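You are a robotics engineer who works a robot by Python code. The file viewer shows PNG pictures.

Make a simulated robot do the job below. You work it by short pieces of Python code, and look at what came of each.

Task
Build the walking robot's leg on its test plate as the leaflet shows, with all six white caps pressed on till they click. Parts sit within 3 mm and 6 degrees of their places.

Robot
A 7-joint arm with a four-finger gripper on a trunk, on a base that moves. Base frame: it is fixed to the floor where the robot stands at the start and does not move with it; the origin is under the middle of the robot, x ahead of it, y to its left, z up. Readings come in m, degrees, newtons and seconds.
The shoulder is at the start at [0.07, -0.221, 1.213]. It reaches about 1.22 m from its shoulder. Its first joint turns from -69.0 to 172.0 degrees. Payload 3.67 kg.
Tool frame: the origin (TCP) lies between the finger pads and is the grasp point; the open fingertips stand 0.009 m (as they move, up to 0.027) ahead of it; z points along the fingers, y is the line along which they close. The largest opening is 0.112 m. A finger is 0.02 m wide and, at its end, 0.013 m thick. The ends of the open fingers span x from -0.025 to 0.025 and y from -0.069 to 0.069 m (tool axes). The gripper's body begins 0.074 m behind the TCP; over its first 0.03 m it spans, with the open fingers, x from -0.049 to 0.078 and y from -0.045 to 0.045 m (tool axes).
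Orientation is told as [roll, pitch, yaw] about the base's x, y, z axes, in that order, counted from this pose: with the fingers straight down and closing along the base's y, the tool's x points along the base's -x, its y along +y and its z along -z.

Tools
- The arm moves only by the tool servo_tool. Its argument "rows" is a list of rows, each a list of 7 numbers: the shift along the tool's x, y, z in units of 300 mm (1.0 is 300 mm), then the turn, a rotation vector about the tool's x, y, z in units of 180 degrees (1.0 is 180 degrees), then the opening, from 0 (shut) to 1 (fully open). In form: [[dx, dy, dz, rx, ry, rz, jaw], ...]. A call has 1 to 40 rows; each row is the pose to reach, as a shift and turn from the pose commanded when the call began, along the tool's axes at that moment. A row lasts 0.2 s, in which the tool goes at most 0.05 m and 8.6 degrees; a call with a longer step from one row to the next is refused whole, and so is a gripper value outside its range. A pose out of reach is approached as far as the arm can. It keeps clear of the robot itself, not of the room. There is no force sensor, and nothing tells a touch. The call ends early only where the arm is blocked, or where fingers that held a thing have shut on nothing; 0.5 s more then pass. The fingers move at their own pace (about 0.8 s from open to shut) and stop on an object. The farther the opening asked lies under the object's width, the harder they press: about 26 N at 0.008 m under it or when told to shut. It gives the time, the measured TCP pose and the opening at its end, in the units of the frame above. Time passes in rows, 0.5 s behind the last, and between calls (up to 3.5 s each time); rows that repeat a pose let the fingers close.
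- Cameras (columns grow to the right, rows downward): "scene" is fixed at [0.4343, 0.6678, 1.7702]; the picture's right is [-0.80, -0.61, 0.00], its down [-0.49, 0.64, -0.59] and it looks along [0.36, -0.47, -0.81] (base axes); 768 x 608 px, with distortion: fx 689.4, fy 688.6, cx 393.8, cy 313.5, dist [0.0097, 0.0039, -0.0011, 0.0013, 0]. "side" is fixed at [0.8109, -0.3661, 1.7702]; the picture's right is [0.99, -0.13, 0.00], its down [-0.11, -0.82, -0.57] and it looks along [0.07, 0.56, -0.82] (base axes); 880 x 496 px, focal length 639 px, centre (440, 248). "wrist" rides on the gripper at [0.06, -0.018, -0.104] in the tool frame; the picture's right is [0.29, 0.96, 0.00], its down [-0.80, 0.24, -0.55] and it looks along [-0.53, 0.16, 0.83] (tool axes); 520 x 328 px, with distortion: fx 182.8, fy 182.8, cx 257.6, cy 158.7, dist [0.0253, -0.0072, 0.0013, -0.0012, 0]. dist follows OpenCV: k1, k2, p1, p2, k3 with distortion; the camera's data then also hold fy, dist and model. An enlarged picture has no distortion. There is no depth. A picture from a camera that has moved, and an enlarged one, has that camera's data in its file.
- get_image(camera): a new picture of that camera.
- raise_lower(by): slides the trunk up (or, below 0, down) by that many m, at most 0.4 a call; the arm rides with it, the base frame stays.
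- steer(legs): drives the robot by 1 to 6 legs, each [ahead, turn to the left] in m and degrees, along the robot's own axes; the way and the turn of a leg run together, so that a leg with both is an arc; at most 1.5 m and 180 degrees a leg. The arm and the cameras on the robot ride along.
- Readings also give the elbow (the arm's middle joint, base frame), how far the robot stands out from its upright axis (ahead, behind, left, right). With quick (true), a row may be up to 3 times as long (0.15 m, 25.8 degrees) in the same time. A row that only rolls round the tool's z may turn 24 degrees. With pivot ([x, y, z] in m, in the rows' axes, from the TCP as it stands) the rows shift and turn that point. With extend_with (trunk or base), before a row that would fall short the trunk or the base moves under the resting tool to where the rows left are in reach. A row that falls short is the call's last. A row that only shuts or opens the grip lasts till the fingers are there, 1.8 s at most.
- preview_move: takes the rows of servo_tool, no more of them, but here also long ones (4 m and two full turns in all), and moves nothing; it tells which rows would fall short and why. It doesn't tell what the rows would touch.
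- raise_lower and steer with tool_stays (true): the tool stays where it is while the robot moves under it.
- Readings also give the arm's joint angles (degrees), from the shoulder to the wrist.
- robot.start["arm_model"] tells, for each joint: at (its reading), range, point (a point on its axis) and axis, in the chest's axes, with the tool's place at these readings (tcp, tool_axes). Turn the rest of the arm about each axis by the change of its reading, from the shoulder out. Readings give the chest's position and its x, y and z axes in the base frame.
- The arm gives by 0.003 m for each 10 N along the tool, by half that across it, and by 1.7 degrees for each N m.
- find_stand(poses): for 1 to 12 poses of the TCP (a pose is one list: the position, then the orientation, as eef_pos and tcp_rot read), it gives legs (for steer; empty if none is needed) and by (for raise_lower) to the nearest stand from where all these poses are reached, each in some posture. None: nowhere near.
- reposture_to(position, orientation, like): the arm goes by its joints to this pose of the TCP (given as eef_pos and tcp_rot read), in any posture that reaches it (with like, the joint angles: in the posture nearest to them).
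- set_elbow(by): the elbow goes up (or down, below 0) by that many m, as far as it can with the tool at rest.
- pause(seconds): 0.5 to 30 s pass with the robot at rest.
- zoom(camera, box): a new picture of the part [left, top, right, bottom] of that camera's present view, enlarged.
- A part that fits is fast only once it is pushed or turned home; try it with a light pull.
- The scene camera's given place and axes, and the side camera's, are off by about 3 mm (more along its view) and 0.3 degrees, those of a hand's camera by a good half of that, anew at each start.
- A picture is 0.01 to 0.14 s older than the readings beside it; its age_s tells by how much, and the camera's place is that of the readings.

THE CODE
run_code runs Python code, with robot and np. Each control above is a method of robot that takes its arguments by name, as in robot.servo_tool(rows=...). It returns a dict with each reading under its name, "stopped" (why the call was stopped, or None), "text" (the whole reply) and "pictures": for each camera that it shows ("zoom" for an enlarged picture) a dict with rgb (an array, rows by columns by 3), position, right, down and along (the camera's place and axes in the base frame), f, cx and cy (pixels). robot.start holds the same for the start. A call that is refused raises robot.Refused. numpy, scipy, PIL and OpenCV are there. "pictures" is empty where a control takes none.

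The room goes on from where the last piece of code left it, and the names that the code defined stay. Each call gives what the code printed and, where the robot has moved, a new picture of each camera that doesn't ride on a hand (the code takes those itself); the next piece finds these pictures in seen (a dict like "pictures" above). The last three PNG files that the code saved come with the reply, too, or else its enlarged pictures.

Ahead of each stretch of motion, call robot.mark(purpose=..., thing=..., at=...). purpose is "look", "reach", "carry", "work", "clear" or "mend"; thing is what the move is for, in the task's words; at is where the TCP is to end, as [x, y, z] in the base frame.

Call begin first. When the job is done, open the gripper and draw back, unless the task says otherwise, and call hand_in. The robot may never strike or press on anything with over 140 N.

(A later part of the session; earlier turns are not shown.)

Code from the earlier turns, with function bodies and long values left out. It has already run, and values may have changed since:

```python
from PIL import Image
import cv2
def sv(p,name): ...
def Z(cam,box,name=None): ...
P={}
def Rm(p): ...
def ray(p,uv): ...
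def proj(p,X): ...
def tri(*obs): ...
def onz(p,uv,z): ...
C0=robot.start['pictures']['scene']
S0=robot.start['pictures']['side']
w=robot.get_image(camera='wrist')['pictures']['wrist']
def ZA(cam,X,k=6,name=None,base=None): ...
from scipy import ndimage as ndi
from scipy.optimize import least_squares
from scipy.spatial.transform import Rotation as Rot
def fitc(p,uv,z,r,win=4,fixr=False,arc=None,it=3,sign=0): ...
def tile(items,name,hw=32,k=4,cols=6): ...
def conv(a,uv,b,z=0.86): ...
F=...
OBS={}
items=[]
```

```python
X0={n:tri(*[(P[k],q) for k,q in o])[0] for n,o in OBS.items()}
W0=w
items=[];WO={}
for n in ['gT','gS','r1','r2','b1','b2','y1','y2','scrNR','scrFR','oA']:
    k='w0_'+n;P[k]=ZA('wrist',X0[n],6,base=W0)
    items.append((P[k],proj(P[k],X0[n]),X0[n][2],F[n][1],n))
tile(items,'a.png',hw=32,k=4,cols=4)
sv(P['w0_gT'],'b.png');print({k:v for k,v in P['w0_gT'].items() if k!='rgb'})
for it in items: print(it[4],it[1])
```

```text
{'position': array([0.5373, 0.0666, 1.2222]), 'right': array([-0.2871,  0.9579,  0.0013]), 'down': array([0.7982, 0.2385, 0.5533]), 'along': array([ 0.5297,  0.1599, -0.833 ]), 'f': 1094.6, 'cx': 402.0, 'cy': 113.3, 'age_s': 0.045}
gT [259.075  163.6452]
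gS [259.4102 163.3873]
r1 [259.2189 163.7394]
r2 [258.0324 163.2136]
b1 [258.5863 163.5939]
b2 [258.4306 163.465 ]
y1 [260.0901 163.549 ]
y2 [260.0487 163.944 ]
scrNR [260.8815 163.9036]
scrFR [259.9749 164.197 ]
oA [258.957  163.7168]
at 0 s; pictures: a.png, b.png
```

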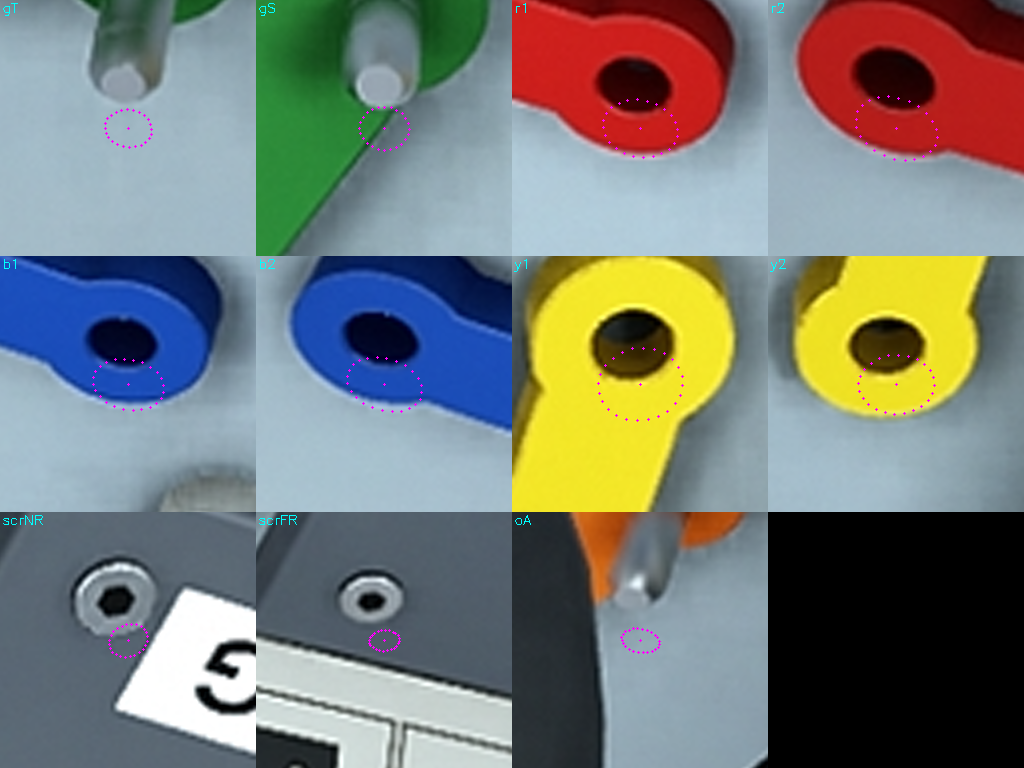

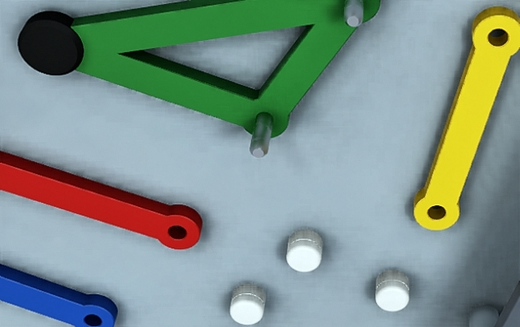

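```python
R0=np.diag([-1.,1,-1])
def rpy2R(a): return Rot.from_euler('xyz',a,degrees=True).as_matrix()@R0
def R2rpy(R): return Rot.from_matrix(R@R0).as_euler('xyz',degrees=True)
POSE={0:(np.array(robot.start['eef_pos']),rpy2R(robot.start['tcp_rot']))}
print(robot.start['eef_pos'],robot.start['tcp_rot'])
print(POSE[0][1].T@(W0['position']-POSE[0][0]), Rm(W0)@POSE[0][1])
for k,p in P.items():
    p['cam']={'c':'scene','s':'side','w':'wrist'}[k[0]];p['pid']=0
items=[]
for n in ['gT','gS','r1','r2','b1','b2','y1','y2','scrNR','scrFR']:
    k='w0_'+n; r=F[n][1]
    q,rr,e=fitc(P[k],proj(P[k],X0[n])+[-1.7,-11],X0[n][2],r,win=2.0,sign=(1 if r!=0.0025 else 0))
    OBS[n].append((k,q)); items.append((P[k],q,X0[n][2],rr,n)); print(n,q.round(1),round(rr*1000,2),round(e,2))
tile(items,'a.png',hw=20,k=4,cols=5)
CAL={c:np.zeros(6) for c in ['scene','side','wrist']};DP={}
def orth(R):
    U,_,V=np.linalg.svd(R);return U@V
def cor(p,CAL_=None,DP_=None):
    CAL_=CAL if CAL_ is None else CAL_;DP_=DP if DP_ is None else DP_
    c=CAL_[p['cam']];R=orth(Rm(p)).T;o=np.array(p['position'],float)
    o=o+R@c[:3];R=R@Rot.from_rotvec(c[3:]).as_matrix()
    if p['cam']=='wrist' and p['pid'] in DP_:
        d=DP_[p['pid']];t=POSE[p['pid']][0];Q=Rot.from_rotvec(d[3:]).as_matrix()
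        o=t+d[:3]+Q@(o-t);R=Q@R
    q=dict(p);q.update(position=o,right=R[:,0],down=R[:,1],along=R[:,2]);return q
TOBS={};TP={};XP=dict(X0)
SAMEZ=[['oH','r1','r2','b1','b2','y1','y2'],['scrNL','scrFL','scrFR','scrNR'],['gS','oA','oB']]
def BA(sp=0.0004,sr=0.08,verbose=True,extra=None):
    global CAL,DP,XP,TP
    cams=['scene','side','wrist'];pids=sorted({P[k]['pid'] for o in OBS.values() for k,_ in o if P[k]['cam']=='wrist'}|{P[k]['pid'] for o in TOBS.values() for k,_ in o})
    ns=list(OBS);ts=list(TOBS)
    x0=np.concatenate([CAL[c] for c in cams]+[DP.get(i,np.zeros(6)) for i in pids]+[XP[n] for n in ns]+[TP[n] for n in ts])
    def un(x):
        i=0;C={};D={};X={};T={}
        for c in cams:C[c]=x[i:i+6];i+=6
        for c in pids:D[c]=x[i:i+6];i+=6
        for c in ns:X[c]=x[i:i+3];i+=3
        for c in ts:T[c]=x[i:i+3];i+=3
        return C,D,X,T
    keys={k for o in list(OBS.values())+list(TOBS.values()) for k,_ in o}
    def f(x,lab=None):
        C,D,X,T=un(x);r=[];PC={k:cor(P[k],C,D) for k in keys}
        for n in ns:
            for k,q in OBS[n]:
                p=PC[k];s=max(0.4,0.00007*p['f']/np.linalg.norm(X[n]-p['position']));r.append((proj(p,X[n])-q)/s)
                if lab is not None: lab.append((n,k,r[-1]))
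            r.append((X[n]-XP[n])/0.05)
        for n in ts:
            for k,q in TOBS[n]:
                p=PC[k];t,R=POSE[p['pid']];d=D[p['pid']];Y=t+d[:3]+Rot.from_rotvec(d[3:]).apply(R@T[n])
                s=max(0.5,0.00007*p['f']/np.linalg.norm(Y-p['position']));r.append((proj(p,Y)-q)/s)
                if lab is not None: lab.append((n,k,r[-1]))
            r.append((T[n]-TP[n])/0.05)
        for c in cams:
            k=0.6 if c=='wrist' else 1
            r.append(C[c]/(k*np.r_[.002,.002,.004,[np.radians(.2)]*3]))
        for i in pids:r.append(D[i]/np.r_[[sp]*3,[np.radians(sr)]*3])
        for g in SAMEZ:
            z=np.array([X[n][2] for n in g]);r.append((z-z.mean())/0.0001)
        if extra: r+=extra(C,D,X,T)
        return np.concatenate(r)
    o=least_squares(f,x0,x_scale=1e-3,loss='soft_l1',f_scale=2,max_nfev=30)
    lab=[];f(o.x,lab);CAL,DP,X,T=un(o.x);XP.update(X);TP.update(T)
    if verbose:
        print('cost',o.cost,'n',len(lab))
        for c in cams:print(c,CAL[c][:3]*1000,np.degrees(CAL[c][3:]))
        for c in pids:print('pose',c,(DP[c][:3]*1000).round(2),np.degrees(DP[c][3:]).round(2))
        print('outl',[(n,k,r.round(1)) for n,k,r in lab if np.abs(r).max()>2.5])
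    return o
o=BA()
for n in XP:print(n,XP[n])
D=lambda a,b:np.linalg.norm((XP[a]-XP[b])[:2])*1000
for a,b in [('r1','r2'),('b1','b2'),('y1','y2'),('gT','gS'),('oH','oA'),('oH','oB'),('oA','oB'),('piv','crk'),('crk','crkc'),('piv','crkc'),('scrNL','scrFL'),('scrNR','scrFR'),('scrNL','scrNR'),('scrFL','scrFR')]:print(a,b,round(D(a,b),2))
```

```text
[0.598, 0.085, 1.1183] [0.0, 0.1, -0.1]
[ 0.0608 -0.0185 -0.1038] [[ 0.2888  0.9574 -0.0008]
 [-0.7968  0.2399 -0.5547]
 [-0.5309  0.1608  0.8321]]
gT [257.8 152.9] 2.44 0.13
gS [258.  152.9] 2.4 0.11
r1 [257.6 153. ] 4.28 0.1
r2 [257.7 150.9] 4.32 0.11
b1 [257.1 153.1] 4.27 0.08
b2 [257.6 152. ] 4.3 0.08
y1 [258.  153.7] 4.37 0.08
y2 [257.6 154.4] 4.33 0.08
scrNR [257.8 154.1] 1.6 0.06
scrFR [256.6 154.6] 1.51 0.07
cost 4.3999479965073744 n 46
scene [-0.3493 -0.5083  1.1987] [-0.2118  0.2051  0.1355]
side [ 0.1215 -0.4356 -0.6658] [-0.1167  0.0201 -0.0583]
wrist [ 0.0882 -0.2752 -0.1858] [-0.0561  0.0583 -0.0566]
pose 0 [-0.03  0.   -0.01] [ 0.01 -0.02  0.03]
outl []
piv [0.8173 0.4167 0.8825]
crk [0.9101 0.4544 0.8918]
crkc [0.8939 0.4292 0.8665]
gT [0.8196 0.0874 0.8376]
gS [0.7501 0.1105 0.8285]
oA [1.0558 0.0291 0.8285]
oB [ 1.152  -0.029   0.8285]
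oH [ 1.0715 -0.0494  0.8107]
r1 [0.8971 0.0616 0.8108]
r2 [ 0.8827 -0.0622  0.8108]
b1 [0.968  0.0304 0.8108]
b2 [ 0.9536 -0.0469  0.8107]
y1 [0.7493 0.1746 0.8107]
y2 [0.849  0.1788 0.8107]
scrNL [0.712  0.5215 0.8575]
scrFL [0.9276 0.5117 0.8575]
scrFR [0.9147 0.2261 0.8575]
scrNR [0.6991 0.2359 0.8575]
r1 r2 124.65
b1 b2 78.67
y1 y2 99.76
gT gS 73.3
oH oA 80.06
oH oB 82.97
oA oB 112.37
piv crk 100.22
crk crkc 29.99
piv crkc 77.66
scrNL scrFL 215.81
scrNR scrFR 215.85
scrNL scrNR 285.92
scrFL scrFR 285.86
at 0 s; pictures: a.png
```

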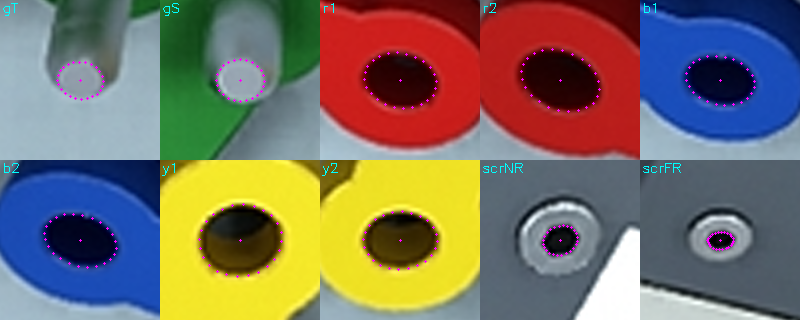

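```python
for p_,c_ in [(C0,'scene'),(S0,'side'),(W0,'wrist')]: p_['cam']=c_;p_['pid']=0
def ZZ(key,cam,box,name=None):
    p=Z(cam,box,name);p['cam']=cam;p['pid']=PID;P[key]=p;return p
PID=0
ZZ('s_right','side',[440,0,880,496],'a.png');ZZ('c_wall','scene',[200,0,700,280],'b.png');ZZ('s_arm','side',[0,40,330,340],'c.png')
print(onz(cor(P['s_blue2']),(427,253),0.8107), onz(cor(P['s_blue2']),(378,133),0.8107))
for n,a,b in [('leafTR',(266,126),(625,244)),('leafTL',(30,287),(564,43)),('leafBR',(346,278),(501,337)),('leafBL',(160,441),(471,152)),('tabFR',(310,151),(703,451)),('tabNR',(567,302),(295,487))]:
    print(n,*tri((cor(C0),a),(cor(S0),b)))
for uv in [(311,58),(578,45),(611,329),(709,415),(660,308),(697,425)]: print(uv,onz(cor(S0),uv,0.802))
r=robot.preview_move(rows=[[-0.6,0,0.5,0,0,0,0.5]]);print(r)
```

```text
[1.2155 0.1762 0.8107] [1.2124 0.239  0.8107]
leafTR [1.1223 0.0894 1.065 ] [0.96, 0.96]
leafTL [1.1414 0.51   1.0674] [0.46, 0.46]
leafBR [0.9733 0.0984 0.8066] [3.01, 3.01]
leafBL [0.9912 0.5157 0.8114] [0.41, 0.41]
tabFR [ 1.2477 -0.1243  0.8   ] [2.14, 2.14]
tabNR [ 0.6311 -0.098   0.7993] [1.43, 1.43]
(311, 58) [0.6724 0.8641 0.802 ]
(578, 45) [1.2976 0.8297 0.802 ]
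(611, 329) [1.1645 0.0926 0.802 ]
(709, 415) [ 1.2741 -0.0731  0.802 ]
(660, 308) [1.26  0.121 0.802]
(697, 425) [ 1.2499 -0.0859  0.802 ]
{'stopped': None, 'text': 'every row is in reach', 'every row is in reach': '', 'pictures': {}}
at 0 s; pictures: scene, side, a.png, b.png, c.png
```

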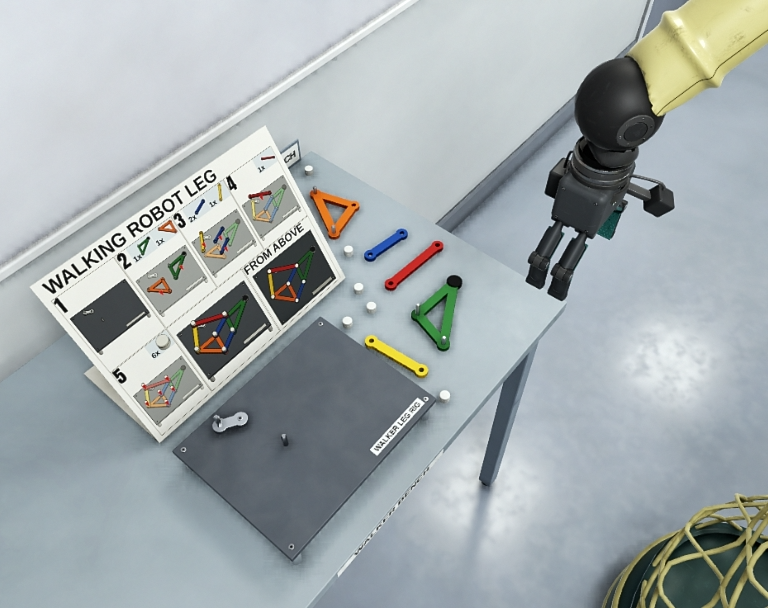

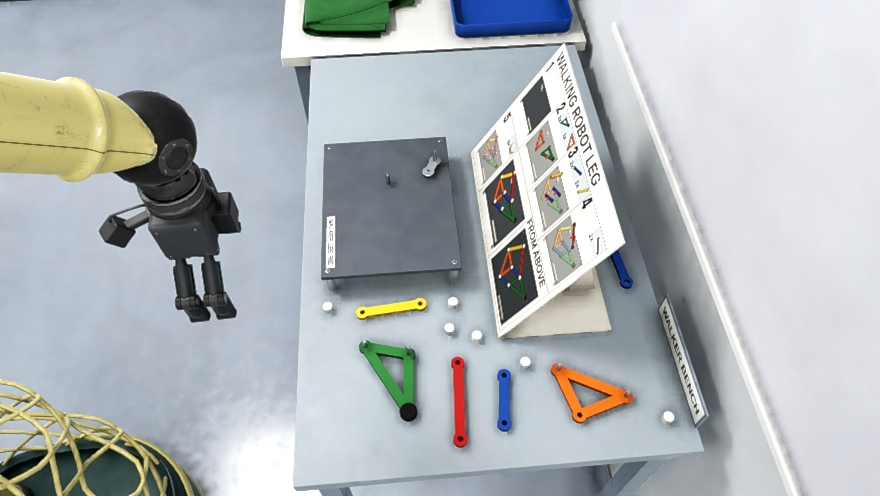

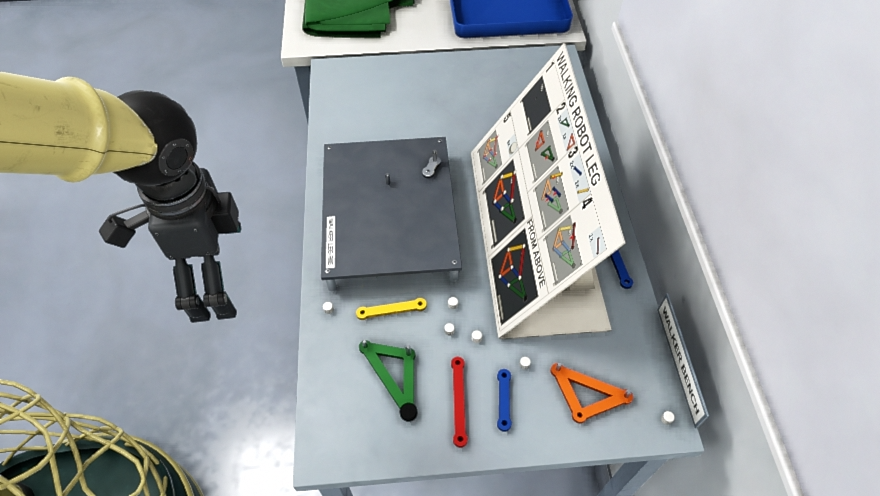

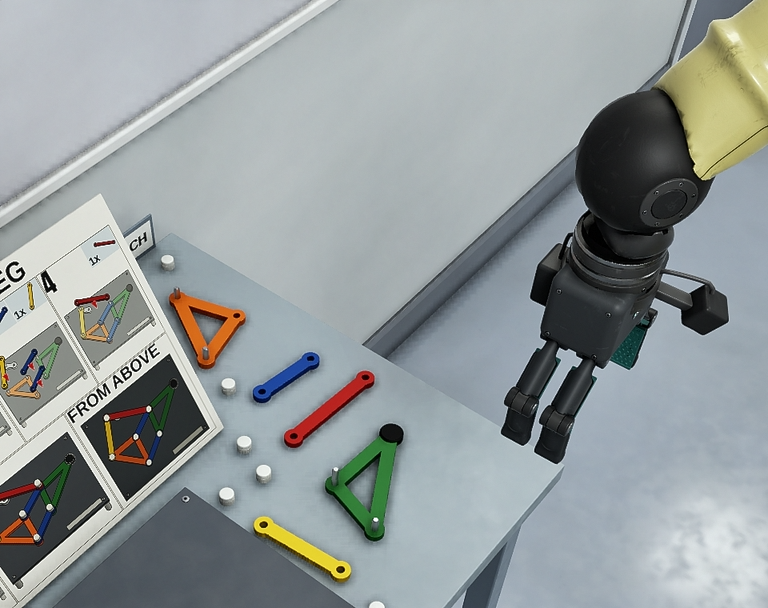

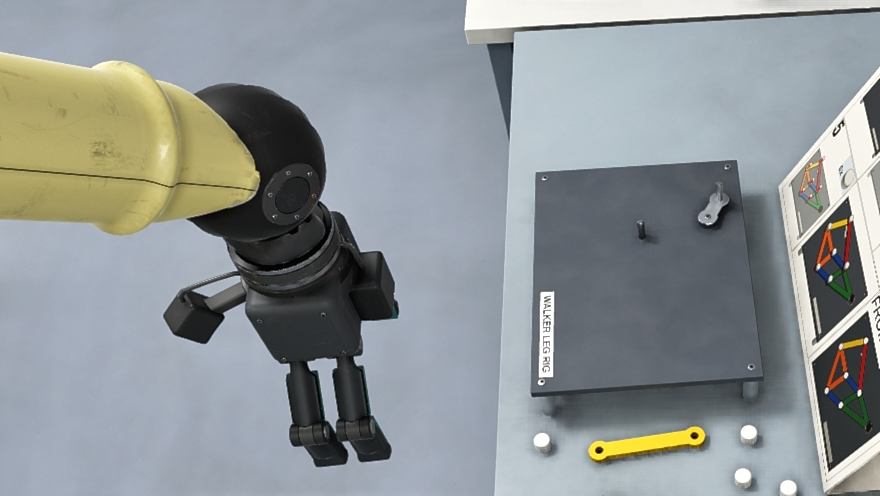

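```python
cw,sa,s0,c0=cor(P['c_wall']),cor(P['s_arm']),cor(S0),cor(C0)
t,R=POSE[0]
for n,a,b in [('cambox',(706,308),(193,317)),('backbox',(549,275),(372,285)),('ball',(645,160),(248,160))]:
    X,e=tri((cw,a),(sa,b));print(n,X,e,R.T@(X-t))
X=tri((cw,(645,160)),(sa,(248,160)))[0];print('ball r',70/cw['f']*np.dot(X-cw['position'],cw['along']))
print('wall foot',onz(cw,(385,358),0),onz(cw,(545,245),0))
def plane(p,a,b):
    o,d1=ray(p,a);_,d2=ray(p,b);n=np.cross(d1,d2);return n,n@o
n,d=plane(cw,(0,228),(335,5))
for uv in [(613,25),(700,280),(780,490)]:
    o,dd=ray(s0,uv);print('board',o+dd*(d-n@o)/(n@dd))
print('sign top corner',tri((cw,(151,216)),(s0,(708,414))))
def cc(a,ra,b,rb,s):
    a=a[:2];b=b[:2];d=np.linalg.norm(b-a);u=(b-a)/d;x=(d*d+ra*ra-rb*rb)/2/d;return a+x*u+s*np.sqrt(ra*ra-x*x)*np.array([-u[1],u[0]])
# foot
items=[]
q1,r1,_=fitc(cor(P['c_green']),(451,110),0.815,0.0125,win=3);q2,r2,_=fitc(cor(P['s_green']),(520,406),0.815,0.0125,win=3)
foot=tri((cor(P['c_green']),q1),(cor(P['s_green']),q2));print(foot,r1,r2);XP['foot']=foot[0];print(D('foot','gT'),D('foot','gS'))
def layout():
    L=lambda a,b:D(a,b)/1000
    piv,crk=XP['piv'][:2],XP['crk'][:2]
    B=cc(piv,L('oH','oB'),crk,L('y1','y2'),1);A=cc(piv,L('oH','oA'),B,L('oA','oB'),1)
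    T=cc(piv,L('b1','b2'),crk,L('r1','r2'),-1);S=cc(A,L('b1','b2'),T,L('gT','gS'),-1);Ft=cc(S,L('foot','gS'),T,L('foot','gT'),-1)
    return dict(piv=piv,crk=crk,B=B,A=A,T=T,S=S,F=Ft)
LY=layout();print(LY)
pl=ZZ('c_above','scene',[220,215,350,335])
H,_=cv2.findHomography(np.array([(374,538),(238,315),(507,94),(626,316)],float),np.array([XP['scr'+k][:2] for k in ['NL','FL','FR','NR']]))
for n,uv in dict(piv=(400,346),crk=(304,285),B=(322,412),A=(443,431),T=(443,255),S=(478,337),F=(525,172)).items():
    q=cv2.perspectiveTransform(np.array([[uv]],float),H).ravel();print(n,q,(q-LY[n])*1000)
```

```text
cambox [0.5301 0.0629 1.2359] [0.36, 0.36] [ 0.068  -0.0223 -0.1175]
backbox [0.6377 0.0854 1.2229] [1.94, 1.94] [-0.0396  0.0005 -0.1047]
ball [0.599  0.0844 1.3429] [1.39, 1.39] [-0.0006 -0.0006 -0.2246]
ball r 0.04462079978696528
wall foot [ 1.2589 -0.7534  0.    ] [ 1.1567 -1.3013  0.    ]
board [1.3053 0.6885 0.9589]
board [1.2496 0.0681 0.9813]
board [ 1.2426 -0.2252  0.9738]
sign top corner (array([ 1.2454, -0.0887,  0.8564]), [1.77, 1.77])
(array([ 0.8093, -0.0091,  0.8149]), [0.21, 0.21]) 0.01207543757585863 0.012593082692119601
97.06089320907887 133.43115189337132
{'piv': array([0.8173, 0.4167]), 'crk': array([0.9101, 0.4544]), 'B': array([0.8211, 0.4996]), 'A': array([0.7376, 0.4244]), 'T': array([0.8501, 0.3452]), 'S': array([0.7777, 0.3567]), 'F': array([0.8554, 0.2483])}
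piv [0.818  0.4163] [ 0.7178 -0.4122]
crk [0.9099 0.4548] [-0.203   0.3853]
B [0.822  0.4993] [ 0.8512 -0.2387]
A [0.7384 0.4247] [0.7838 0.2523]
T [0.8502 0.3449] [ 0.0906 -0.2809]
S [0.7775 0.3567] [-0.259  -0.0481]
F [0.855  0.2475] [-0.3897 -0.8188]
at 0 s; pictures: 054_zoom.png
```

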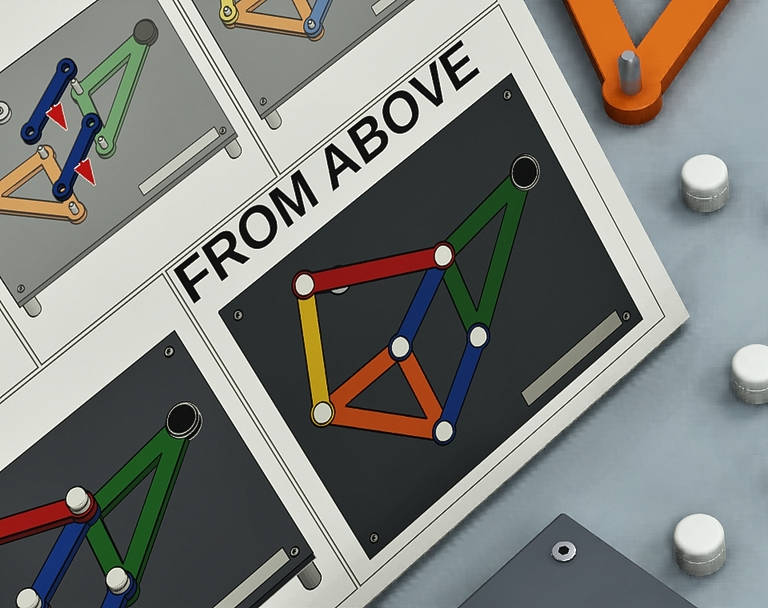

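```python
ZZ('s_w1','side',[540,0,800,146],'a.png');ZZ('s_w2','side',[620,350,880,496],'b.png');ZZ('c_w1','scene',[400,0,700,237],'c.png');
```

```text
at 0 s; pictures: a.png, b.png, c.png
```

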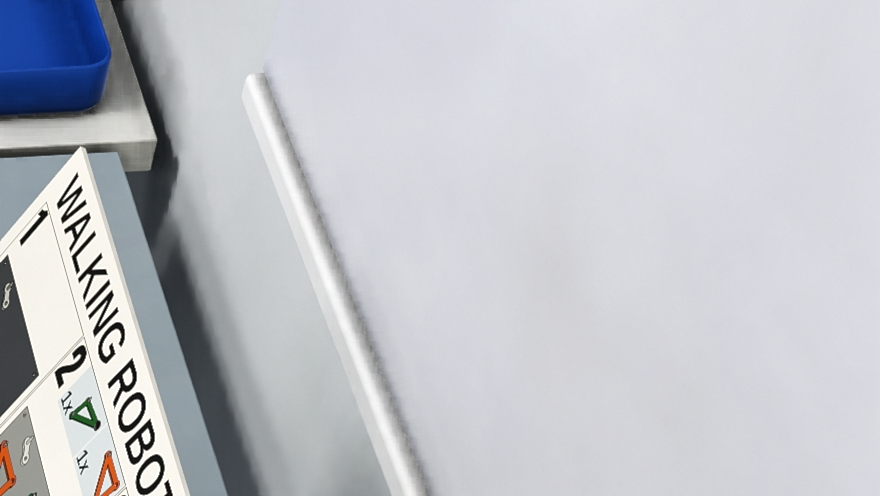

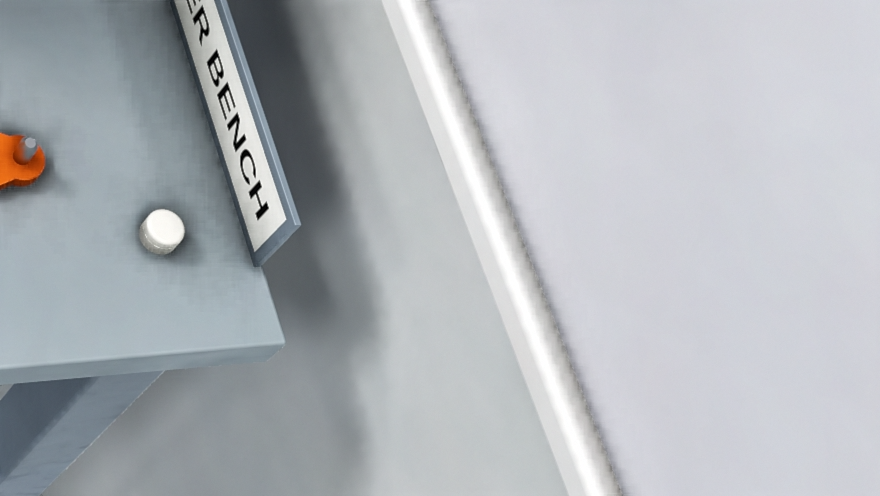

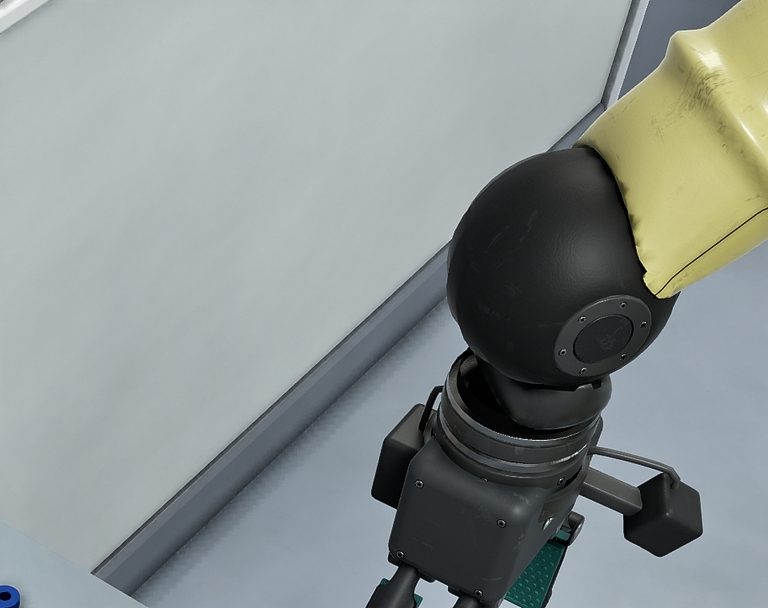

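```python
a=onz(cor(P['c_w1']),(132,595),0);b=onz(cor(P['c_w1']),(446,297),0);print('foot',a,b,(a-b)[0]/(a-b)[1])
n1,d1=plane(c0,(0,272),(404,0))
for k,uv in [('s_w1',(250,85)),('s_w1',(411,490)),('s_w2',(410,5)),('s_w2',(597,490))]:
    o,dd=ray(cor(P[k]),uv);print('rail',o+dd*(d1-n1@o)/(n1@dd), onz(cor(P[k]),uv,0.9))
print(onz(c0,(0,272),0.9),onz(c0,(404,0),0.9))
# thickness: fit boss radius on top and z of the bottom arc
def prof(p,c,r,zs,arc):
    img=ndi.gaussian_filter(p['rgb'].astype(float),(0.7,0.7,0))
    v=(np.array(p['position'])-c)[:2];a0=np.arctan2(v[1],v[0]);th=a0+np.radians(np.linspace(-arc,arc,21))
    out=[]
    for z in zs:
        q=proj(p,np.c_[c[0]+r*np.cos(th),c[1]+r*np.sin(th),z+0*th]);out.append([ndi.map_coordinates(img[...,j],[q[:,1],q[:,0]],order=1).mean() for j in range(3)])
    return np.array(out)
for n,k in [('r2','c_rb'),('b2','c_rb'),('r1','s_rb'),('b1','s_rb')]:
    p=cor(P[k]);q,r,e=fitc(p,proj(p,XP[n]),XP[n][2],0.011,win=3,arc=(10,170));print(n,'boss r',r,(onz(p,q,XP[n][2])-XP[n])*1000)
zs=np.arange(0.797,0.806,0.0001)
for n,k,ch in [('r1','c_rb',1),('b1','c_rb',0),('b2','s_rb',0),('y1','s_y',2),('y1','c_y',2)]:
    o=prof(cor(P[k]),XP[n],0.011,zs,25);g=np.abs(np.gradient(o[:,ch]));print(n,k,zs[g.argmax()])
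items=[];CAP={}
for n,X in dict(cap1=[0.6927,0.1925],cap2=[0.9057,0.1725],cap3=[0.8922,0.124],cap4=[0.9354,0.105],cap5=[1.005,0.048],cap6=[1.206,-0.069]).items():
    X=np.r_[X,0.817]
    for c in ['scene','side']:
        k=('c_' if c=='scene' else 's_')+n;P[k]=ZA(c,X);P[k].update(cam=c,pid=0);p=cor(P[k]);items.append((p,proj(p,X),X[2],0.009,n))
    CAP[n]=X
tile(items,'a.png',hw=55,k=2,cols=4)
```

```text
foot [ 1.2558 -0.7558  0.    ] [ 1.2187 -1.5697  0.    ] 0.04561901554016745
rail [1.2951 0.6627 0.9784] [1.343  0.7645 0.9   ]
rail [1.2831 0.3371 0.9784] [1.3298 0.4066 0.9   ]
rail [ 1.2627 -0.0485  0.9841] [ 1.3109 -0.0146  0.9   ]
rail [ 1.2524 -0.2347  0.9872] [ 1.3016 -0.2201  0.9   ]
[1.3737 0.4828 0.9   ] [ 1.335  -0.5663  0.9   ]
r2 boss r 0.010943327687890714 [ 0.1248  0.1067 -0.    ]
b2 boss r 0.011148067285897572 [-0.1569  0.4092  0.    ]
r1 boss r 0.010926802511236025 [0.0741 0.0484 0.    ]
b1 boss r 0.010944663313520758 [0.02  0.101 0.   ]
r1 c_rb 0.8026999999999994
b1 c_rb 0.8025999999999994
b2 s_rb 0.8031999999999994
y1 s_y 0.8032999999999993
y1 c_y 0.8023999999999994
at 0 s; pictures: a.png
```

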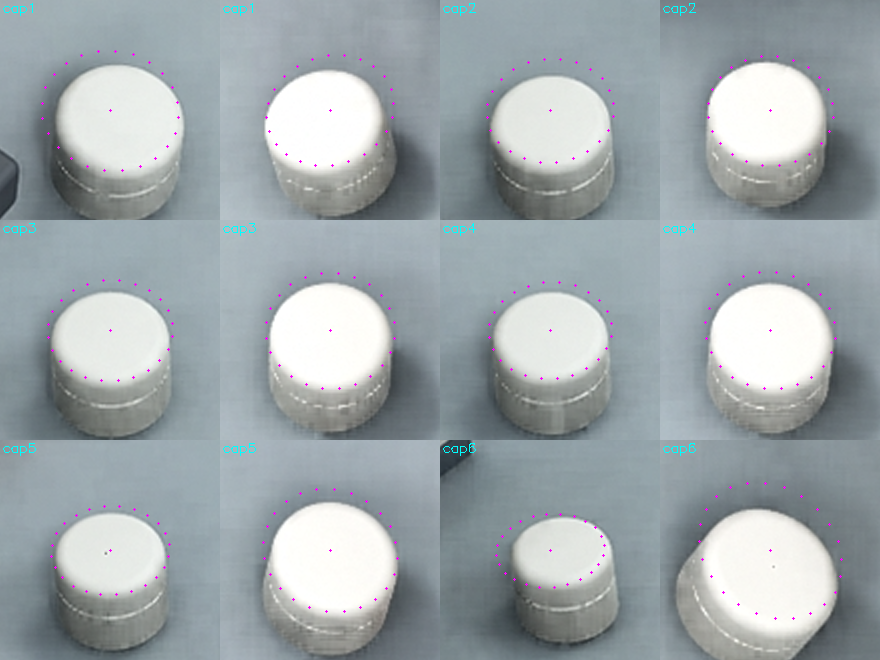

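```python
AM=robot.start['arm_model'];AT=np.array(AM['at']);AP=np.array(AM['point']);AX=np.array(AM['axis']);AX/=np.linalg.norm(AX,axis=1)[:,None];RG=np.array(AM['range'])
def rv(a,t):
    K=np.array([[0,-a[2],a[1]],[a[2],0,-a[0]],[-a[1],a[0],0]]);return np.eye(3)+np.sin(t)*K+(1-np.cos(t))*K@K
def FK(q,cp,cR):
    R=cR.copy();t=np.array(cp,float);pts=[];ax=[]
    for i in range(7):
        pts.append(R@AP[i]+t);ax.append(R@AX[i]);Q=rv(AX[i],np.radians(q[i]-AT[i]));t=t+R@(AP[i]-Q@AP[i]);R=R@Q
    return R@np.array(AM['tcp'])+t,R@orth(np.array(AM['tool_axes']).T),np.array(pts),np.array(ax)
def Rz(a):return rv([0,0,1],np.radians(a))
def IKs(q,cp,cR,p,R,n=4):
    q=np.array(q,float)
    for _ in range(n):
        t,Rt,pts,ax=FK(q,cp,cR);J=np.vstack([np.cross(ax,t-pts).T,ax.T]);e=np.r_[p-t,Rot.from_matrix(R@Rt.T).as_rotvec()]
        q=np.clip(q+np.degrees(J.T@np.linalg.solve(J@J.T+1e-5*np.eye(6),e)),RG[:,0],RG[:,1])
    return q,np.linalg.norm(e)
def track(q,cp,cR,p,yaw,y0,N=25):
    t=FK(q,cp,cR)[0]
    for s in np.linspace(0,1,N)[1:]: q,e=IKs(q,cp,cR,t+(np.array(p)-t)*s,rpy2R([0,0,y0+(yaw-y0)*s]),3)
    return q,e
EDGE=np.linspace([1.126,0.089,1.066],[1.145,0.51,1.066],60)
def segd(Xs,a,b):
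    u=b-a;s=np.clip((Xs-a)@u/(u@u),0,1);return np.linalg.norm(Xs-a-s[:,None]*u,axis=1).min()
def sim(stand,seq):
    x,y,h,z=stand;cp=np.array([x,y,z]);cR=Rz(h);q=AT.copy();y0=h
    print('stand',stand,'tcp',FK(q,cp,cR)[0],'sh',FK(q,cp,cR)[2][1])
    for n,p,yaw in seq:
        q,e=track(q,cp,cR,p,yaw,y0);y0=yaw;_,_,pts,ax=FK(q,cp,cR)
        vis=[min(segd(np.linspace(c['position'],p,60)[:-8],pts[i],pts[j]) for i,j in [(1,3),(3,5)]) for c in (C0,S0)]
        print('%6s'%n,q.round(0),'e%.3f'%e,'elb',pts[3].round(2),'leaf %.3f'%segd(EDGE,pts[5],pts[5]-0.4*ax[4]),'vis',np.round(vis,2))
seqA=[('green',[0.795,0.06,0.83],-64),('G',[0.83,0.315,0.88],-54),('or',[1.09,-0.025,0.83],-31),('O',[0.797,0.44,0.88],42),('yel',[0.8,0.177,0.83],2),('Y',[0.865,0.477,0.89],-27),('b1',[0.96,-0.008,0.83],-100),('B1',[0.834,0.38,0.89],-65),('b2',[1.2135,0.215,0.83],-87),('B2',[0.757,0.39,0.89],-59),('red',[0.89,0,0.83],-97),('R',[0.88,0.4,0.9],-119),('cap6',[1.206,-0.07,0.83],0),('crk',[0.91,0.454,0.91],0),('cap1',[0.692,0.192,0.83],0)]
for st in [(0.33,0.0,0,1.39),(0.33,0.06,20,1.39),(0.33,0.09,30,1.3),(0.33,0.137,45,1.213),(0.33,0.35,0,1.39)]: sim(st,seqA)
```

```text
stand (0.33, 0.0, 0, 1.39) tcp [0.9269 0.0852 1.2951] sh [ 0.3998 -0.2213  1.3901]
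 green [113. -23.  14. 117.  11.   7.  87.] e0.159 elb [ 0.85 -0.01  1.55] leaf 0.303 vis [0.18 0.07]
     G [116. -23.  30.  95. -39. -20. 137.] e0.298 elb [ 0.84 -0.    1.57] leaf 0.218 vis [0.26 0.13]
    or [101.   2.  26.  84. -57. -31.  87.] e0.000 elb [ 0.92 -0.23  1.45] leaf 0.120 vis [0.16 0.02]
     O [ 92. -23.  53.  79. -79. -53.  61.] e0.119 elb [0.87 0.01 1.38] leaf 0.289 vis [0.16 0.01]
   yel [ 97. -10.  41. 106. -99. -40. 116.] e0.000 elb [ 0.91 -0.11  1.43] leaf 0.299 vis [0.12 0.03]
     Y [ 85. -23.  59.  65. -82. -62. 119.] e0.104 elb [0.86 0.01 1.33] leaf 0.230 vis [0.16 0.03]
    b1 [  87.   22.   54.  102. -103.  -54.  172.] e0.232 elb [ 0.89 -0.39  1.34] leaf 0.193 vis [0.15 0.03]
    B1 [  66.  -10.   81.   84. -113.  -84.  162.] e0.000 elb [ 0.86 -0.1   1.18] leaf 0.266 vis [0.11 0.02]
    b2 [  68.  -11.   90.   31. -105.  -73.  132.] e0.000 elb [ 0.86 -0.08  1.2 ] leaf 0.020 vis [0.15 0.05]
    B2 [  65.  -12.   79.   90. -115.  -85.  164.] e0.000 elb [ 0.85 -0.08  1.17] leaf 0.288 vis [0.1  0.03]
   red [  47.   31.  100.  110. -128.  -89.  172.] e0.016 elb [ 0.74 -0.46  1.08] leaf 0.253 vis [0.14 0.01]
     R [  28.  -22.  126.   77. -164. -110.  172.] e0.170 elb [0.64 0.   0.99] leaf 0.266 vis [0.11 0.07]
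  cap6 [  53.   17.  119.   64. -128.  -87.   39.] e0.000 elb [ 0.81 -0.35  1.1 ] leaf 0.179 vis [0.17 0.01]
   crk [  49.  -21.  108.   65. -139.  -98.   75.] e0.000 elb [ 0.77 -0.    1.09] leaf 0.241 vis [0.11 0.04]
  cap1 [  32.   10.   98.  114. -146. -106.   91.] e0.000 elb [ 0.68 -0.28  0.95] leaf 0.435 vis [0.11 0.03]
stand (0.33, 0.06, 20, 1.39) tcp [0.8618 0.3442 1.2951] sh [ 0.4713 -0.1241  1.3901]
 green [108.  -7.   4. 128.   6.  21.  86.] e0.000 elb [0.92 0.11 1.51] leaf 0.308 vis [0.13 0.09]
     G [119. -23.  13. 110.  13.  -5.  92.] e0.104 elb [0.81 0.22 1.59] leaf 0.277 vis [0.15 0.13]
    or [109.  13.  -1.  98. -18. -11.  56.] e0.000 elb [ 0.97 -0.07  1.52] leaf 0.120 vis [0.16 0.09]
     O [115. -23.  24.  98. -38. -18.  50.] e0.108 elb [0.81 0.23 1.56] leaf 0.305 vis [0.15 0.15]
   yel [112. -23.   5. 121. -22.  12.  66.] e0.054 elb [0.83 0.23 1.53] leaf 0.315 vis [0.14 0.1 ]
     Y [113. -23.  21.  88. -24. -24. 102.] e0.096 elb [0.82 0.23 1.54] leaf 0.244 vis [0.15 0.15]
    b1 [110.   6.  -3. 114.  -8.   4. 122.] e0.000 elb [ 0.96 -0.    1.53] leaf 0.191 vis [0.15 0.08]
    B1 [118. -23.  17. 103. -10. -12. 128.] e0.116 elb [0.81 0.22 1.59] leaf 0.271 vis [0.16 0.14]
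    b2 [ 98.  -1.   7.  65. -12. -34. 119.] e0.000 elb [0.96 0.06 1.43] leaf 0.064 vis [0.15 0.13]
    B2 [121. -23.  22. 108. -20.  -8. 138.] e0.206 elb [0.79 0.22 1.61] leaf 0.320 vis [0.18 0.15]
   red [109.  -2.  -5. 122. -23.  13. 140.] e0.000 elb [0.94 0.06 1.53] leaf 0.243 vis [0.14 0.08]
     R [118. -23.  15.  97.  -2. -17. 172.] e0.101 elb [0.81 0.22 1.58] leaf 0.231 vis [0.16 0.14]
  cap6 [100.  35.  24.  81. -60. -35.  44.] e0.000 elb [ 0.98 -0.25  1.43] leaf 0.179 vis [0.17 0.02]
   crk [108. -12.  33.  88. -55. -35.  92.] e0.000 elb [0.89 0.16 1.51] leaf 0.241 vis [0.11 0.15]
  cap1 [112. -23.  11. 127.  -4.  19.  60.] e0.213 elb [0.83 0.23 1.53] leaf 0.380 vis [0.16 0.1 ]
stand (0.33, 0.09, 30, 1.3) tcp [0.8043 0.4622 1.2051] sh [ 0.5011 -0.0668  1.3001]
 green [117.   7.  -2. 141.   3.  24.  84.] e0.000 elb [0.95 0.11 1.51] leaf 0.301 vis [0.13 0.09]
     G [128. -16.  11. 123.  14.  -3.  90.] e0.000 elb [0.78 0.27 1.58] leaf 0.308 vis [0.11 0.13]
    or [122.  25. -11. 109. -20. -10.  53.] e0.000 elb [ 0.97 -0.06  1.52] leaf 0.120 vis [0.16 0.09]
     O [126. -19.  21. 112. -30. -14.  45.] e0.000 elb [0.77 0.3  1.56] leaf 0.346 vis [0.1  0.15]
   yel [120. -13.   2. 134. -18.  15.  58.] e0.000 elb [0.84 0.26 1.52] leaf 0.325 vis [0.12 0.11]
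     Y [126. -23.  14. 103.   3. -20.  81.] e0.000 elb [0.75 0.32 1.55] leaf 0.282 vis [0.1  0.15]
    b1 [123.  21. -11. 125.  14.   5.  92.] e0.000 elb [ 0.97 -0.02  1.53] leaf 0.191 vis [0.15 0.08]
    B1 [129. -22.  12. 117.  21. -10.  99.] e0.000 elb [0.74 0.3  1.58] leaf 0.308 vis [0.11 0.14]
    b2 [110.   2. -10.  82.  18. -30.  96.] e0.000 elb [0.95 0.16 1.45] leaf 0.064 vis [0.15 0.13]
    B2 [132. -23.  19. 121.  21.  -6.  99.] e0.054 elb [0.72 0.31 1.59] leaf 0.372 vis [0.11 0.15]
   red [122.  20.  -9. 133.  11.  14.  94.] e0.000 elb [ 0.97 -0.01  1.53] leaf 0.243 vis [0.14 0.08]
     R [130. -23.   5. 111.  41. -19. 134.] e0.076 elb [0.74 0.31 1.58] leaf 0.247 vis [0.14 0.14]
  cap6 [120.  38.  -3.  92. -35. -26.  27.] e0.000 elb [ 0.99 -0.16  1.47] leaf 0.178 vis [0.17 0.1 ]
   crk [125. -14.  16. 103. -15. -22.  65.] e0.000 elb [0.81 0.26 1.56] leaf 0.241 vis [0.11 0.15]
  cap1 [120. -23.  10. 141.  -9.  24.  65.] e0.038 elb [0.77 0.33 1.51] leaf 0.423 vis [0.12 0.11]
stand (0.33, 0.137, 45, 1.213) tcp [0.6918 0.6193 1.1181] sh [0.5358 0.0299 1.2131]
 green [135.  27. -27. 144.  -5.  24.  77.] e0.203 elb [0.96 0.1  1.51] leaf 0.240 vis [0.17 0.12]
     G [139.   1.  -1. 138.   9.  -0.  90.] e0.000 elb [0.8  0.29 1.58] leaf 0.308 vis [0.11 0.13]
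    or [146.  41. -37. 118. -27. -13.  51.] e0.000 elb [ 0.95 -0.06  1.51] leaf 0.120 vis [0.16 0.09]
     O [137.  -4.  12. 129. -34. -10.  47.] e0.000 elb [0.78 0.33 1.57] leaf 0.346 vis [0.1  0.15]
   yel [129.   3. -14. 144. -25.  21.  55.] e0.101 elb [0.86 0.3  1.51] leaf 0.293 vis [0.13 0.13]
     Y [136.  -6.   7. 120.  -2. -16.  82.] e0.000 elb [0.77 0.34 1.56] leaf 0.282 vis [0.1  0.15]
    b1 [145.  35. -39. 135.   5.   3.  90.] e0.000 elb [ 0.95 -0.01  1.53] leaf 0.192 vis [0.15 0.08]
    B1 [140.  -5.   3. 133.  16.  -7. 100.] e0.000 elb [0.76 0.32 1.58] leaf 0.308 vis [0.11 0.14]
    b2 [125.  21. -20.  97.  11. -27.  94.] e0.000 elb [0.97 0.18 1.46] leaf 0.067 vis [0.15 0.13]
    B2 [141.  -9.  10. 137.  17.  -3. 101.] e0.000 elb [0.72 0.34 1.59] leaf 0.385 vis [0.1  0.14]
   red [144.  35. -38. 143.   1.  11.  91.] e0.000 elb [ 0.95 -0.01  1.53] leaf 0.246 vis [0.14 0.08]
     R [139. -10.  -4. 127.  40. -16. 129.] e0.000 elb [0.73 0.35 1.58] leaf 0.266 vis [0.11 0.15]
  cap6 [150.  53. -33. 100. -39. -29.  23.] e0.000 elb [ 0.96 -0.15  1.46] leaf 0.178 vis [0.17 0.1 ]
   crk [138.   2.   6. 119. -18. -20.  64.] e0.000 elb [0.82 0.28 1.57] leaf 0.241 vis [0.11 0.15]
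  cap1 [128. -10.  -2. 144. -15.  30.  65.] e0.289 elb [0.77 0.39 1.5 ] leaf 0.369 vis [0.12 0.19]
stand (0.33, 0.35, 0, 1.39) tcp [0.9269 0.4352 1.2951] sh [0.3998 0.1287 1.3901]
 green [109.   6.  -5. 125. -11.  17.  68.] e0.000 elb [0.9  0.07 1.52] leaf 0.313 vis [0.13 0.09]
     G [118. -21.  11. 122.   2.   6.  75.] e0.000 elb [0.85 0.32 1.58] leaf 0.308 vis [0.11 0.13]
    or [105.  19.   5.  86. -27. -21.  39.] e0.000 elb [ 0.88 -0.04  1.49] leaf 0.120 vis [0.16 0.09]
     O [122. -23.  18. 118. -34.   3.  31.] e0.222 elb [0.82 0.34 1.61] leaf 0.301 vis [0.17 0.14]
   yel [109. -15.  -3. 125. -24.  18.  34.] e0.000 elb [0.89 0.26 1.52] leaf 0.315 vis [0.12 0.11]
     Y [121. -23.  18. 109.   1.  -7.  63.] e0.178 elb [0.82 0.34 1.6 ] leaf 0.243 vis [0.17 0.14]
    b1 [110.  12.  -5. 105.  11.  -5.  76.] e0.000 elb [0.89 0.02 1.53] leaf 0.193 vis [0.15 0.08]
    B1 [120. -23.  15. 119.  16.   2.  79.] e0.055 elb [0.83 0.34 1.6 ] leaf 0.298 vis [0.13 0.14]
    b2 [ 98. -11.  -7.  64.  15. -35.  84.] e0.000 elb [0.91 0.22 1.43] leaf 0.059 vis [0.15 0.13]
    B2 [121. -23.  19. 126.  19.  10.  75.] e0.106 elb [0.82 0.34 1.6 ] leaf 0.365 vis [0.13 0.14]
   red [111.  15.  -5. 114.  11.   4.  70.] e0.000 elb [ 0.88 -0.    1.53] leaf 0.251 vis [0.14 0.08]
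     R [122. -23.  12. 113.  45.  -6. 105.] e0.118 elb [0.82 0.34 1.61] leaf 0.245 vis [0.15 0.14]
  cap6 [ 97.  22.  12.  62. -25. -38.   0.] e0.000 elb [ 0.89 -0.05  1.41] leaf 0.168 vis [0.17 0.1 ]
   crk [121. -23.  17. 107. -11. -11.  43.] e0.072 elb [0.82 0.34 1.6 ] leaf 0.227 vis [0.14 0.15]
  cap1 [105. -22.  -2. 135. -14.  32.  33.] e0.000 elb [0.88 0.32 1.48] leaf 0.384 vis [0.11 0.11]
at 0 s; pictures: none, as the robot has not moved
```

```python
def IKs(q,cp,cR,p,R,n=4):
    q=np.array(q,float)
    for _ in range(n):
        t,Rt,pts,ax=FK(q,cp,cR);J=np.vstack([np.cross(ax,t-pts).T,ax.T]);e=np.r_[p-t,Rot.from_matrix(R@Rt.T).as_rotvec()]
        for k in range(3):
            dq=np.degrees(J.T@np.linalg.solve(J@J.T+1e-5*np.eye(6),e))
            bad=((q<=RG[:,0]+1e-6)&(dq<0))|((q>=RG[:,1]-1e-6)&(dq>0))
            if not bad.any():break
            J[:,bad]=0
        q=np.clip(q+dq,RG[:,0],RG[:,1])
    return q,np.linalg.norm(e)
seqB=[('greenup',[0.795,0.06,0.93],-64),('green',[0.795,0.06,0.83],-64),('G',[0.83,0.315,0.88],-54),('or',[1.09,-0.025,0.83],-31),('O',[0.797,0.44,0.88],42),('yel',[0.8,0.177,0.83],2),('Y',[0.865,0.477,0.89],-27),('b1',[0.96,-0.008,0.83],-100),('B1',[0.834,0.38,0.89],-65),('b2up',[1.2135,0.1,1.13],-87),('b2',[1.2135,0.215,0.83],-87),('B2',[0.757,0.39,0.89],-59),('red',[0.89,0,0.83],-97),('R',[0.88,0.4,0.9],-119),('cap6',[1.206,-0.07,0.83],0),('crk',[0.91,0.454,0.91],0),('cap1',[0.692,0.192,0.83],0),('cap1up',[0.692,0.192,0.93],0)]
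for st in [(0.28,0.0,40,1.36),(0.29,0.048,38,1.36),(0.29,0.035,42,1.37)]: sim(st,seqB)
print(robot.find_stand(poses=[p+[0,0,y] for n,p,y in seqB[1:13]])['text'])
```

```text
stand (0.28, 0.0, 40, 1.36) tcp [0.6825 0.4489 1.2651] sh [ 0.4757 -0.1247  1.3601]
greenup [125.  10.  -5. 139.   7.  14.  87.] e0.000 elb [0.87 0.09 1.63] leaf 0.343 vis [0.14 0.1 ]
 green [112.  12.  -2. 131.   6.  20.  87.] e0.000 elb [0.92 0.11 1.51] leaf 0.309 vis [0.13 0.09]
     G [119. -11.   4. 112.  14.  -7.  92.] e0.000 elb [0.76 0.25 1.57] leaf 0.308 vis [0.11 0.13]
    or [115.  31. -10. 101. -17. -11.  55.] e0.000 elb [ 0.97 -0.07  1.52] leaf 0.120 vis [0.16 0.09]
     O [116. -12.  15. 100. -30. -18.  43.] e0.000 elb [0.76 0.27 1.55] leaf 0.346 vis [0.1  0.15]
   yel [113.  -6.  -1. 123. -17.  11.  60.] e0.000 elb [0.82 0.23 1.53] leaf 0.327 vis [0.12 0.11]
     Y [115. -16.   6.  90.   3. -24.  82.] e0.000 elb [0.74 0.29 1.54] leaf 0.282 vis [0.1  0.15]
    b1 [116.  25. -11. 117.  17.   4.  96.] e0.000 elb [ 0.96 -0.02  1.53] leaf 0.191 vis [0.15 0.08]
    B1 [119. -17.   4. 105.  21. -14. 101.] e0.000 elb [0.72 0.28 1.57] leaf 0.308 vis [0.11 0.14]
  b2up [132.  11. -22.  88.  14. -44.  94.] e0.000 elb [0.86 0.05 1.67] leaf 0.298 vis [0.19 0.15]
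    b2 [101.   9. -13.  68.  19. -35. 100.] e0.000 elb [0.92 0.13 1.43] leaf 0.060 vis [0.15 0.13]
    B2 [121. -22.   9. 110.  21. -10. 101.] e0.000 elb [0.68 0.3  1.58] leaf 0.385 vis [0.1  0.14]
   red [115.  24.  -8. 125.  14.  12.  98.] e0.000 elb [ 0.96 -0.01  1.53] leaf 0.245 vis [0.14 0.08]
     R [118. -23.  -5.  99.  43. -23. 137.] e0.000 elb [0.69 0.31 1.55] leaf 0.266 vis [0.11 0.15]
  cap6 [112.  42.  -3.  84. -29. -26.  25.] e0.000 elb [ 0.98 -0.16  1.47] leaf 0.178 vis [0.17 0.1 ]
   crk [116.  -8.   9.  90. -11. -26.  62.] e0.000 elb [0.79 0.25 1.55] leaf 0.241 vis [0.11 0.15]
  cap1 [113. -17.   4. 130.  -8.  18.  66.] e0.000 elb [0.73 0.3  1.52] leaf 0.433 vis [0.11 0.11]
cap1up [126. -15.   8. 137.  -9.  12.  66.] e0.000 elb [0.71 0.25 1.63] leaf 0.446 vis [0.12 0.12]
stand (0.29, 0.048, 38, 1.36) tcp [0.7079 0.4826 1.2651] sh [ 0.4812 -0.0834  1.3601]
greenup [125.  12.  -7. 141.   4.  17.  84.] e0.000 elb [0.9  0.09 1.62] leaf 0.343 vis [0.14 0.1 ]
 green [111.  14.  -4. 134.   3.  23.  85.] e0.000 elb [0.94 0.11 1.51] leaf 0.302 vis [0.13 0.09]
     G [119. -10.   5. 117.  14.  -2.  89.] e0.000 elb [0.79 0.28 1.58] leaf 0.308 vis [0.11 0.13]
    or [116.  33. -11. 102. -19. -10.  54.] e0.000 elb [ 0.98 -0.06  1.52] leaf 0.120 vis [0.16 0.09]
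     O [118. -13.  14. 106. -30. -13.  44.] e0.000 elb [0.77 0.3  1.56] leaf 0.346 vis [0.1  0.15]
   yel [112.  -6.  -2. 127. -18.  15.  58.] e0.000 elb [0.84 0.26 1.52] leaf 0.325 vis [0.12 0.11]
     Y [117. -16.   7.  96.   3. -19.  80.] e0.000 elb [0.75 0.32 1.55] leaf 0.282 vis [0.1  0.15]
    b1 [117.  28. -12. 119.  15.   5.  93.] e0.000 elb [ 0.97 -0.02  1.53] leaf 0.191 vis [0.15 0.08]
    B1 [120. -16.   5. 110.  21.  -9.  98.] e0.000 elb [0.75 0.31 1.58] leaf 0.308 vis [0.11 0.14]
  b2up [133.  12. -23.  91.  13. -43.  91.] e0.000 elb [0.86 0.06 1.68] leaf 0.298 vis [0.19 0.15]
    b2 [103.  10. -12.  73.  18. -32.  97.] e0.000 elb [0.94 0.15 1.44] leaf 0.062 vis [0.15 0.13]
    B2 [122. -20.  10. 115.  21.  -5.  98.] e0.000 elb [0.7  0.33 1.59] leaf 0.385 vis [0.1  0.14]
   red [116.  27.  -9. 126.  12.  14.  95.] e0.000 elb [ 0.97 -0.01  1.53] leaf 0.243 vis [0.14 0.08]
     R [120. -22.  -3. 105.  46. -19. 131.] e0.000 elb [0.71 0.34 1.57] leaf 0.266 vis [0.11 0.15]
  cap6 [113.  43.  -4.  85. -29. -25.  23.] e0.000 elb [ 0.99 -0.14  1.47] leaf 0.178 vis [0.17 0.1 ]
   crk [117.  -9.   9.  96. -10. -22.  60.] e0.000 elb [0.8  0.28 1.56] leaf 0.241 vis [0.11 0.15]
  cap1 [111. -17.   3. 133.  -7.  23.  62.] e0.000 elb [0.76 0.33 1.51] leaf 0.428 vis [0.11 0.11]
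cap1up [125. -15.   7. 141.  -9.  17.  62.] e0.000 elb [0.74 0.29 1.62] leaf 0.446 vis [0.12 0.12]
stand (0.29, 0.035, 42, 1.37) tcp [0.6766 0.4977 1.2751] sh [ 0.49   -0.0828  1.3701]
greenup [124.  16.  -9. 141.   4.  19.  85.] e0.000 elb [0.91 0.1  1.62] leaf 0.342 vis [0.14 0.1 ]
 green [110.  18.  -5. 133.   3.  25.  85.] e0.000 elb [0.95 0.12 1.5 ] leaf 0.298 vis [0.13 0.09]
     G [118.  -7.   3. 117.  14.  -1.  90.] e0.000 elb [0.8  0.28 1.58] leaf 0.308 vis [0.11 0.13]
    or [116.  36. -13. 103. -20.  -9.  54.] e0.000 elb [ 0.99 -0.06  1.52] leaf 0.120 vis [0.16 0.09]
     O [116. -11.  12. 106. -30. -12.  45.] e0.000 elb [0.77 0.31 1.56] leaf 0.346 vis [0.1  0.15]
   yel [111.  -3.  -4. 127. -17.  16.  59.] e0.000 elb [0.84 0.27 1.52] leaf 0.325 vis [0.12 0.11]
     Y [116. -14.   5.  96.   3. -18.  81.] e0.000 elb [0.76 0.33 1.56] leaf 0.282 vis [0.1  0.15]
    b1 [116.  32. -13. 119.  15.   7.  93.] e0.000 elb [ 0.98 -0.02  1.53] leaf 0.190 vis [0.15 0.08]
    B1 [119. -13.   3. 110.  22.  -8.  98.] e0.000 elb [0.76 0.31 1.58] leaf 0.308 vis [0.11 0.14]
  b2up [134.  15. -25.  92.  13. -41.  91.] e0.000 elb [0.87 0.07 1.69] leaf 0.298 vis [0.19 0.15]
    b2 [103.  13. -13.  74.  19. -30.  97.] e0.000 elb [0.95 0.16 1.45] leaf 0.064 vis [0.15 0.13]
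    B2 [120. -18.   8. 115.  22.  -4.  98.] e0.000 elb [0.71 0.34 1.59] leaf 0.385 vis [0.1  0.14]
   red [115.  31. -10. 126.  11.  15.  95.] e0.000 elb [ 0.98 -0.01  1.52] leaf 0.241 vis [0.14 0.08]
     R [118. -18.  -5. 105.  46. -18. 130.] e0.000 elb [0.72 0.34 1.57] leaf 0.266 vis [0.11 0.15]
  cap6 [114.  47.  -6.  86. -29. -23.  23.] e0.000 elb [ 1.   -0.14  1.48] leaf 0.178 vis [0.17 0.1 ]
   crk [117.  -6.   7.  96. -10. -20.  60.] e0.000 elb [0.8  0.28 1.57] leaf 0.241 vis [0.11 0.15]
  cap1 [110. -14.   2. 133.  -7.  24.  63.] e0.000 elb [0.76 0.34 1.5 ] leaf 0.428 vis [0.11 0.11]
cap1up [123. -13.   5. 141.  -8.  19.  63.] e0.000 elb [0.74 0.3  1.62] leaf 0.446 vis [0.12 0.12]
legs: [[0.0, 31.0], [0.4373, 0.0], [0.0, -31.0]]
by: 0.0
at 0 s; pictures: scene, side
```

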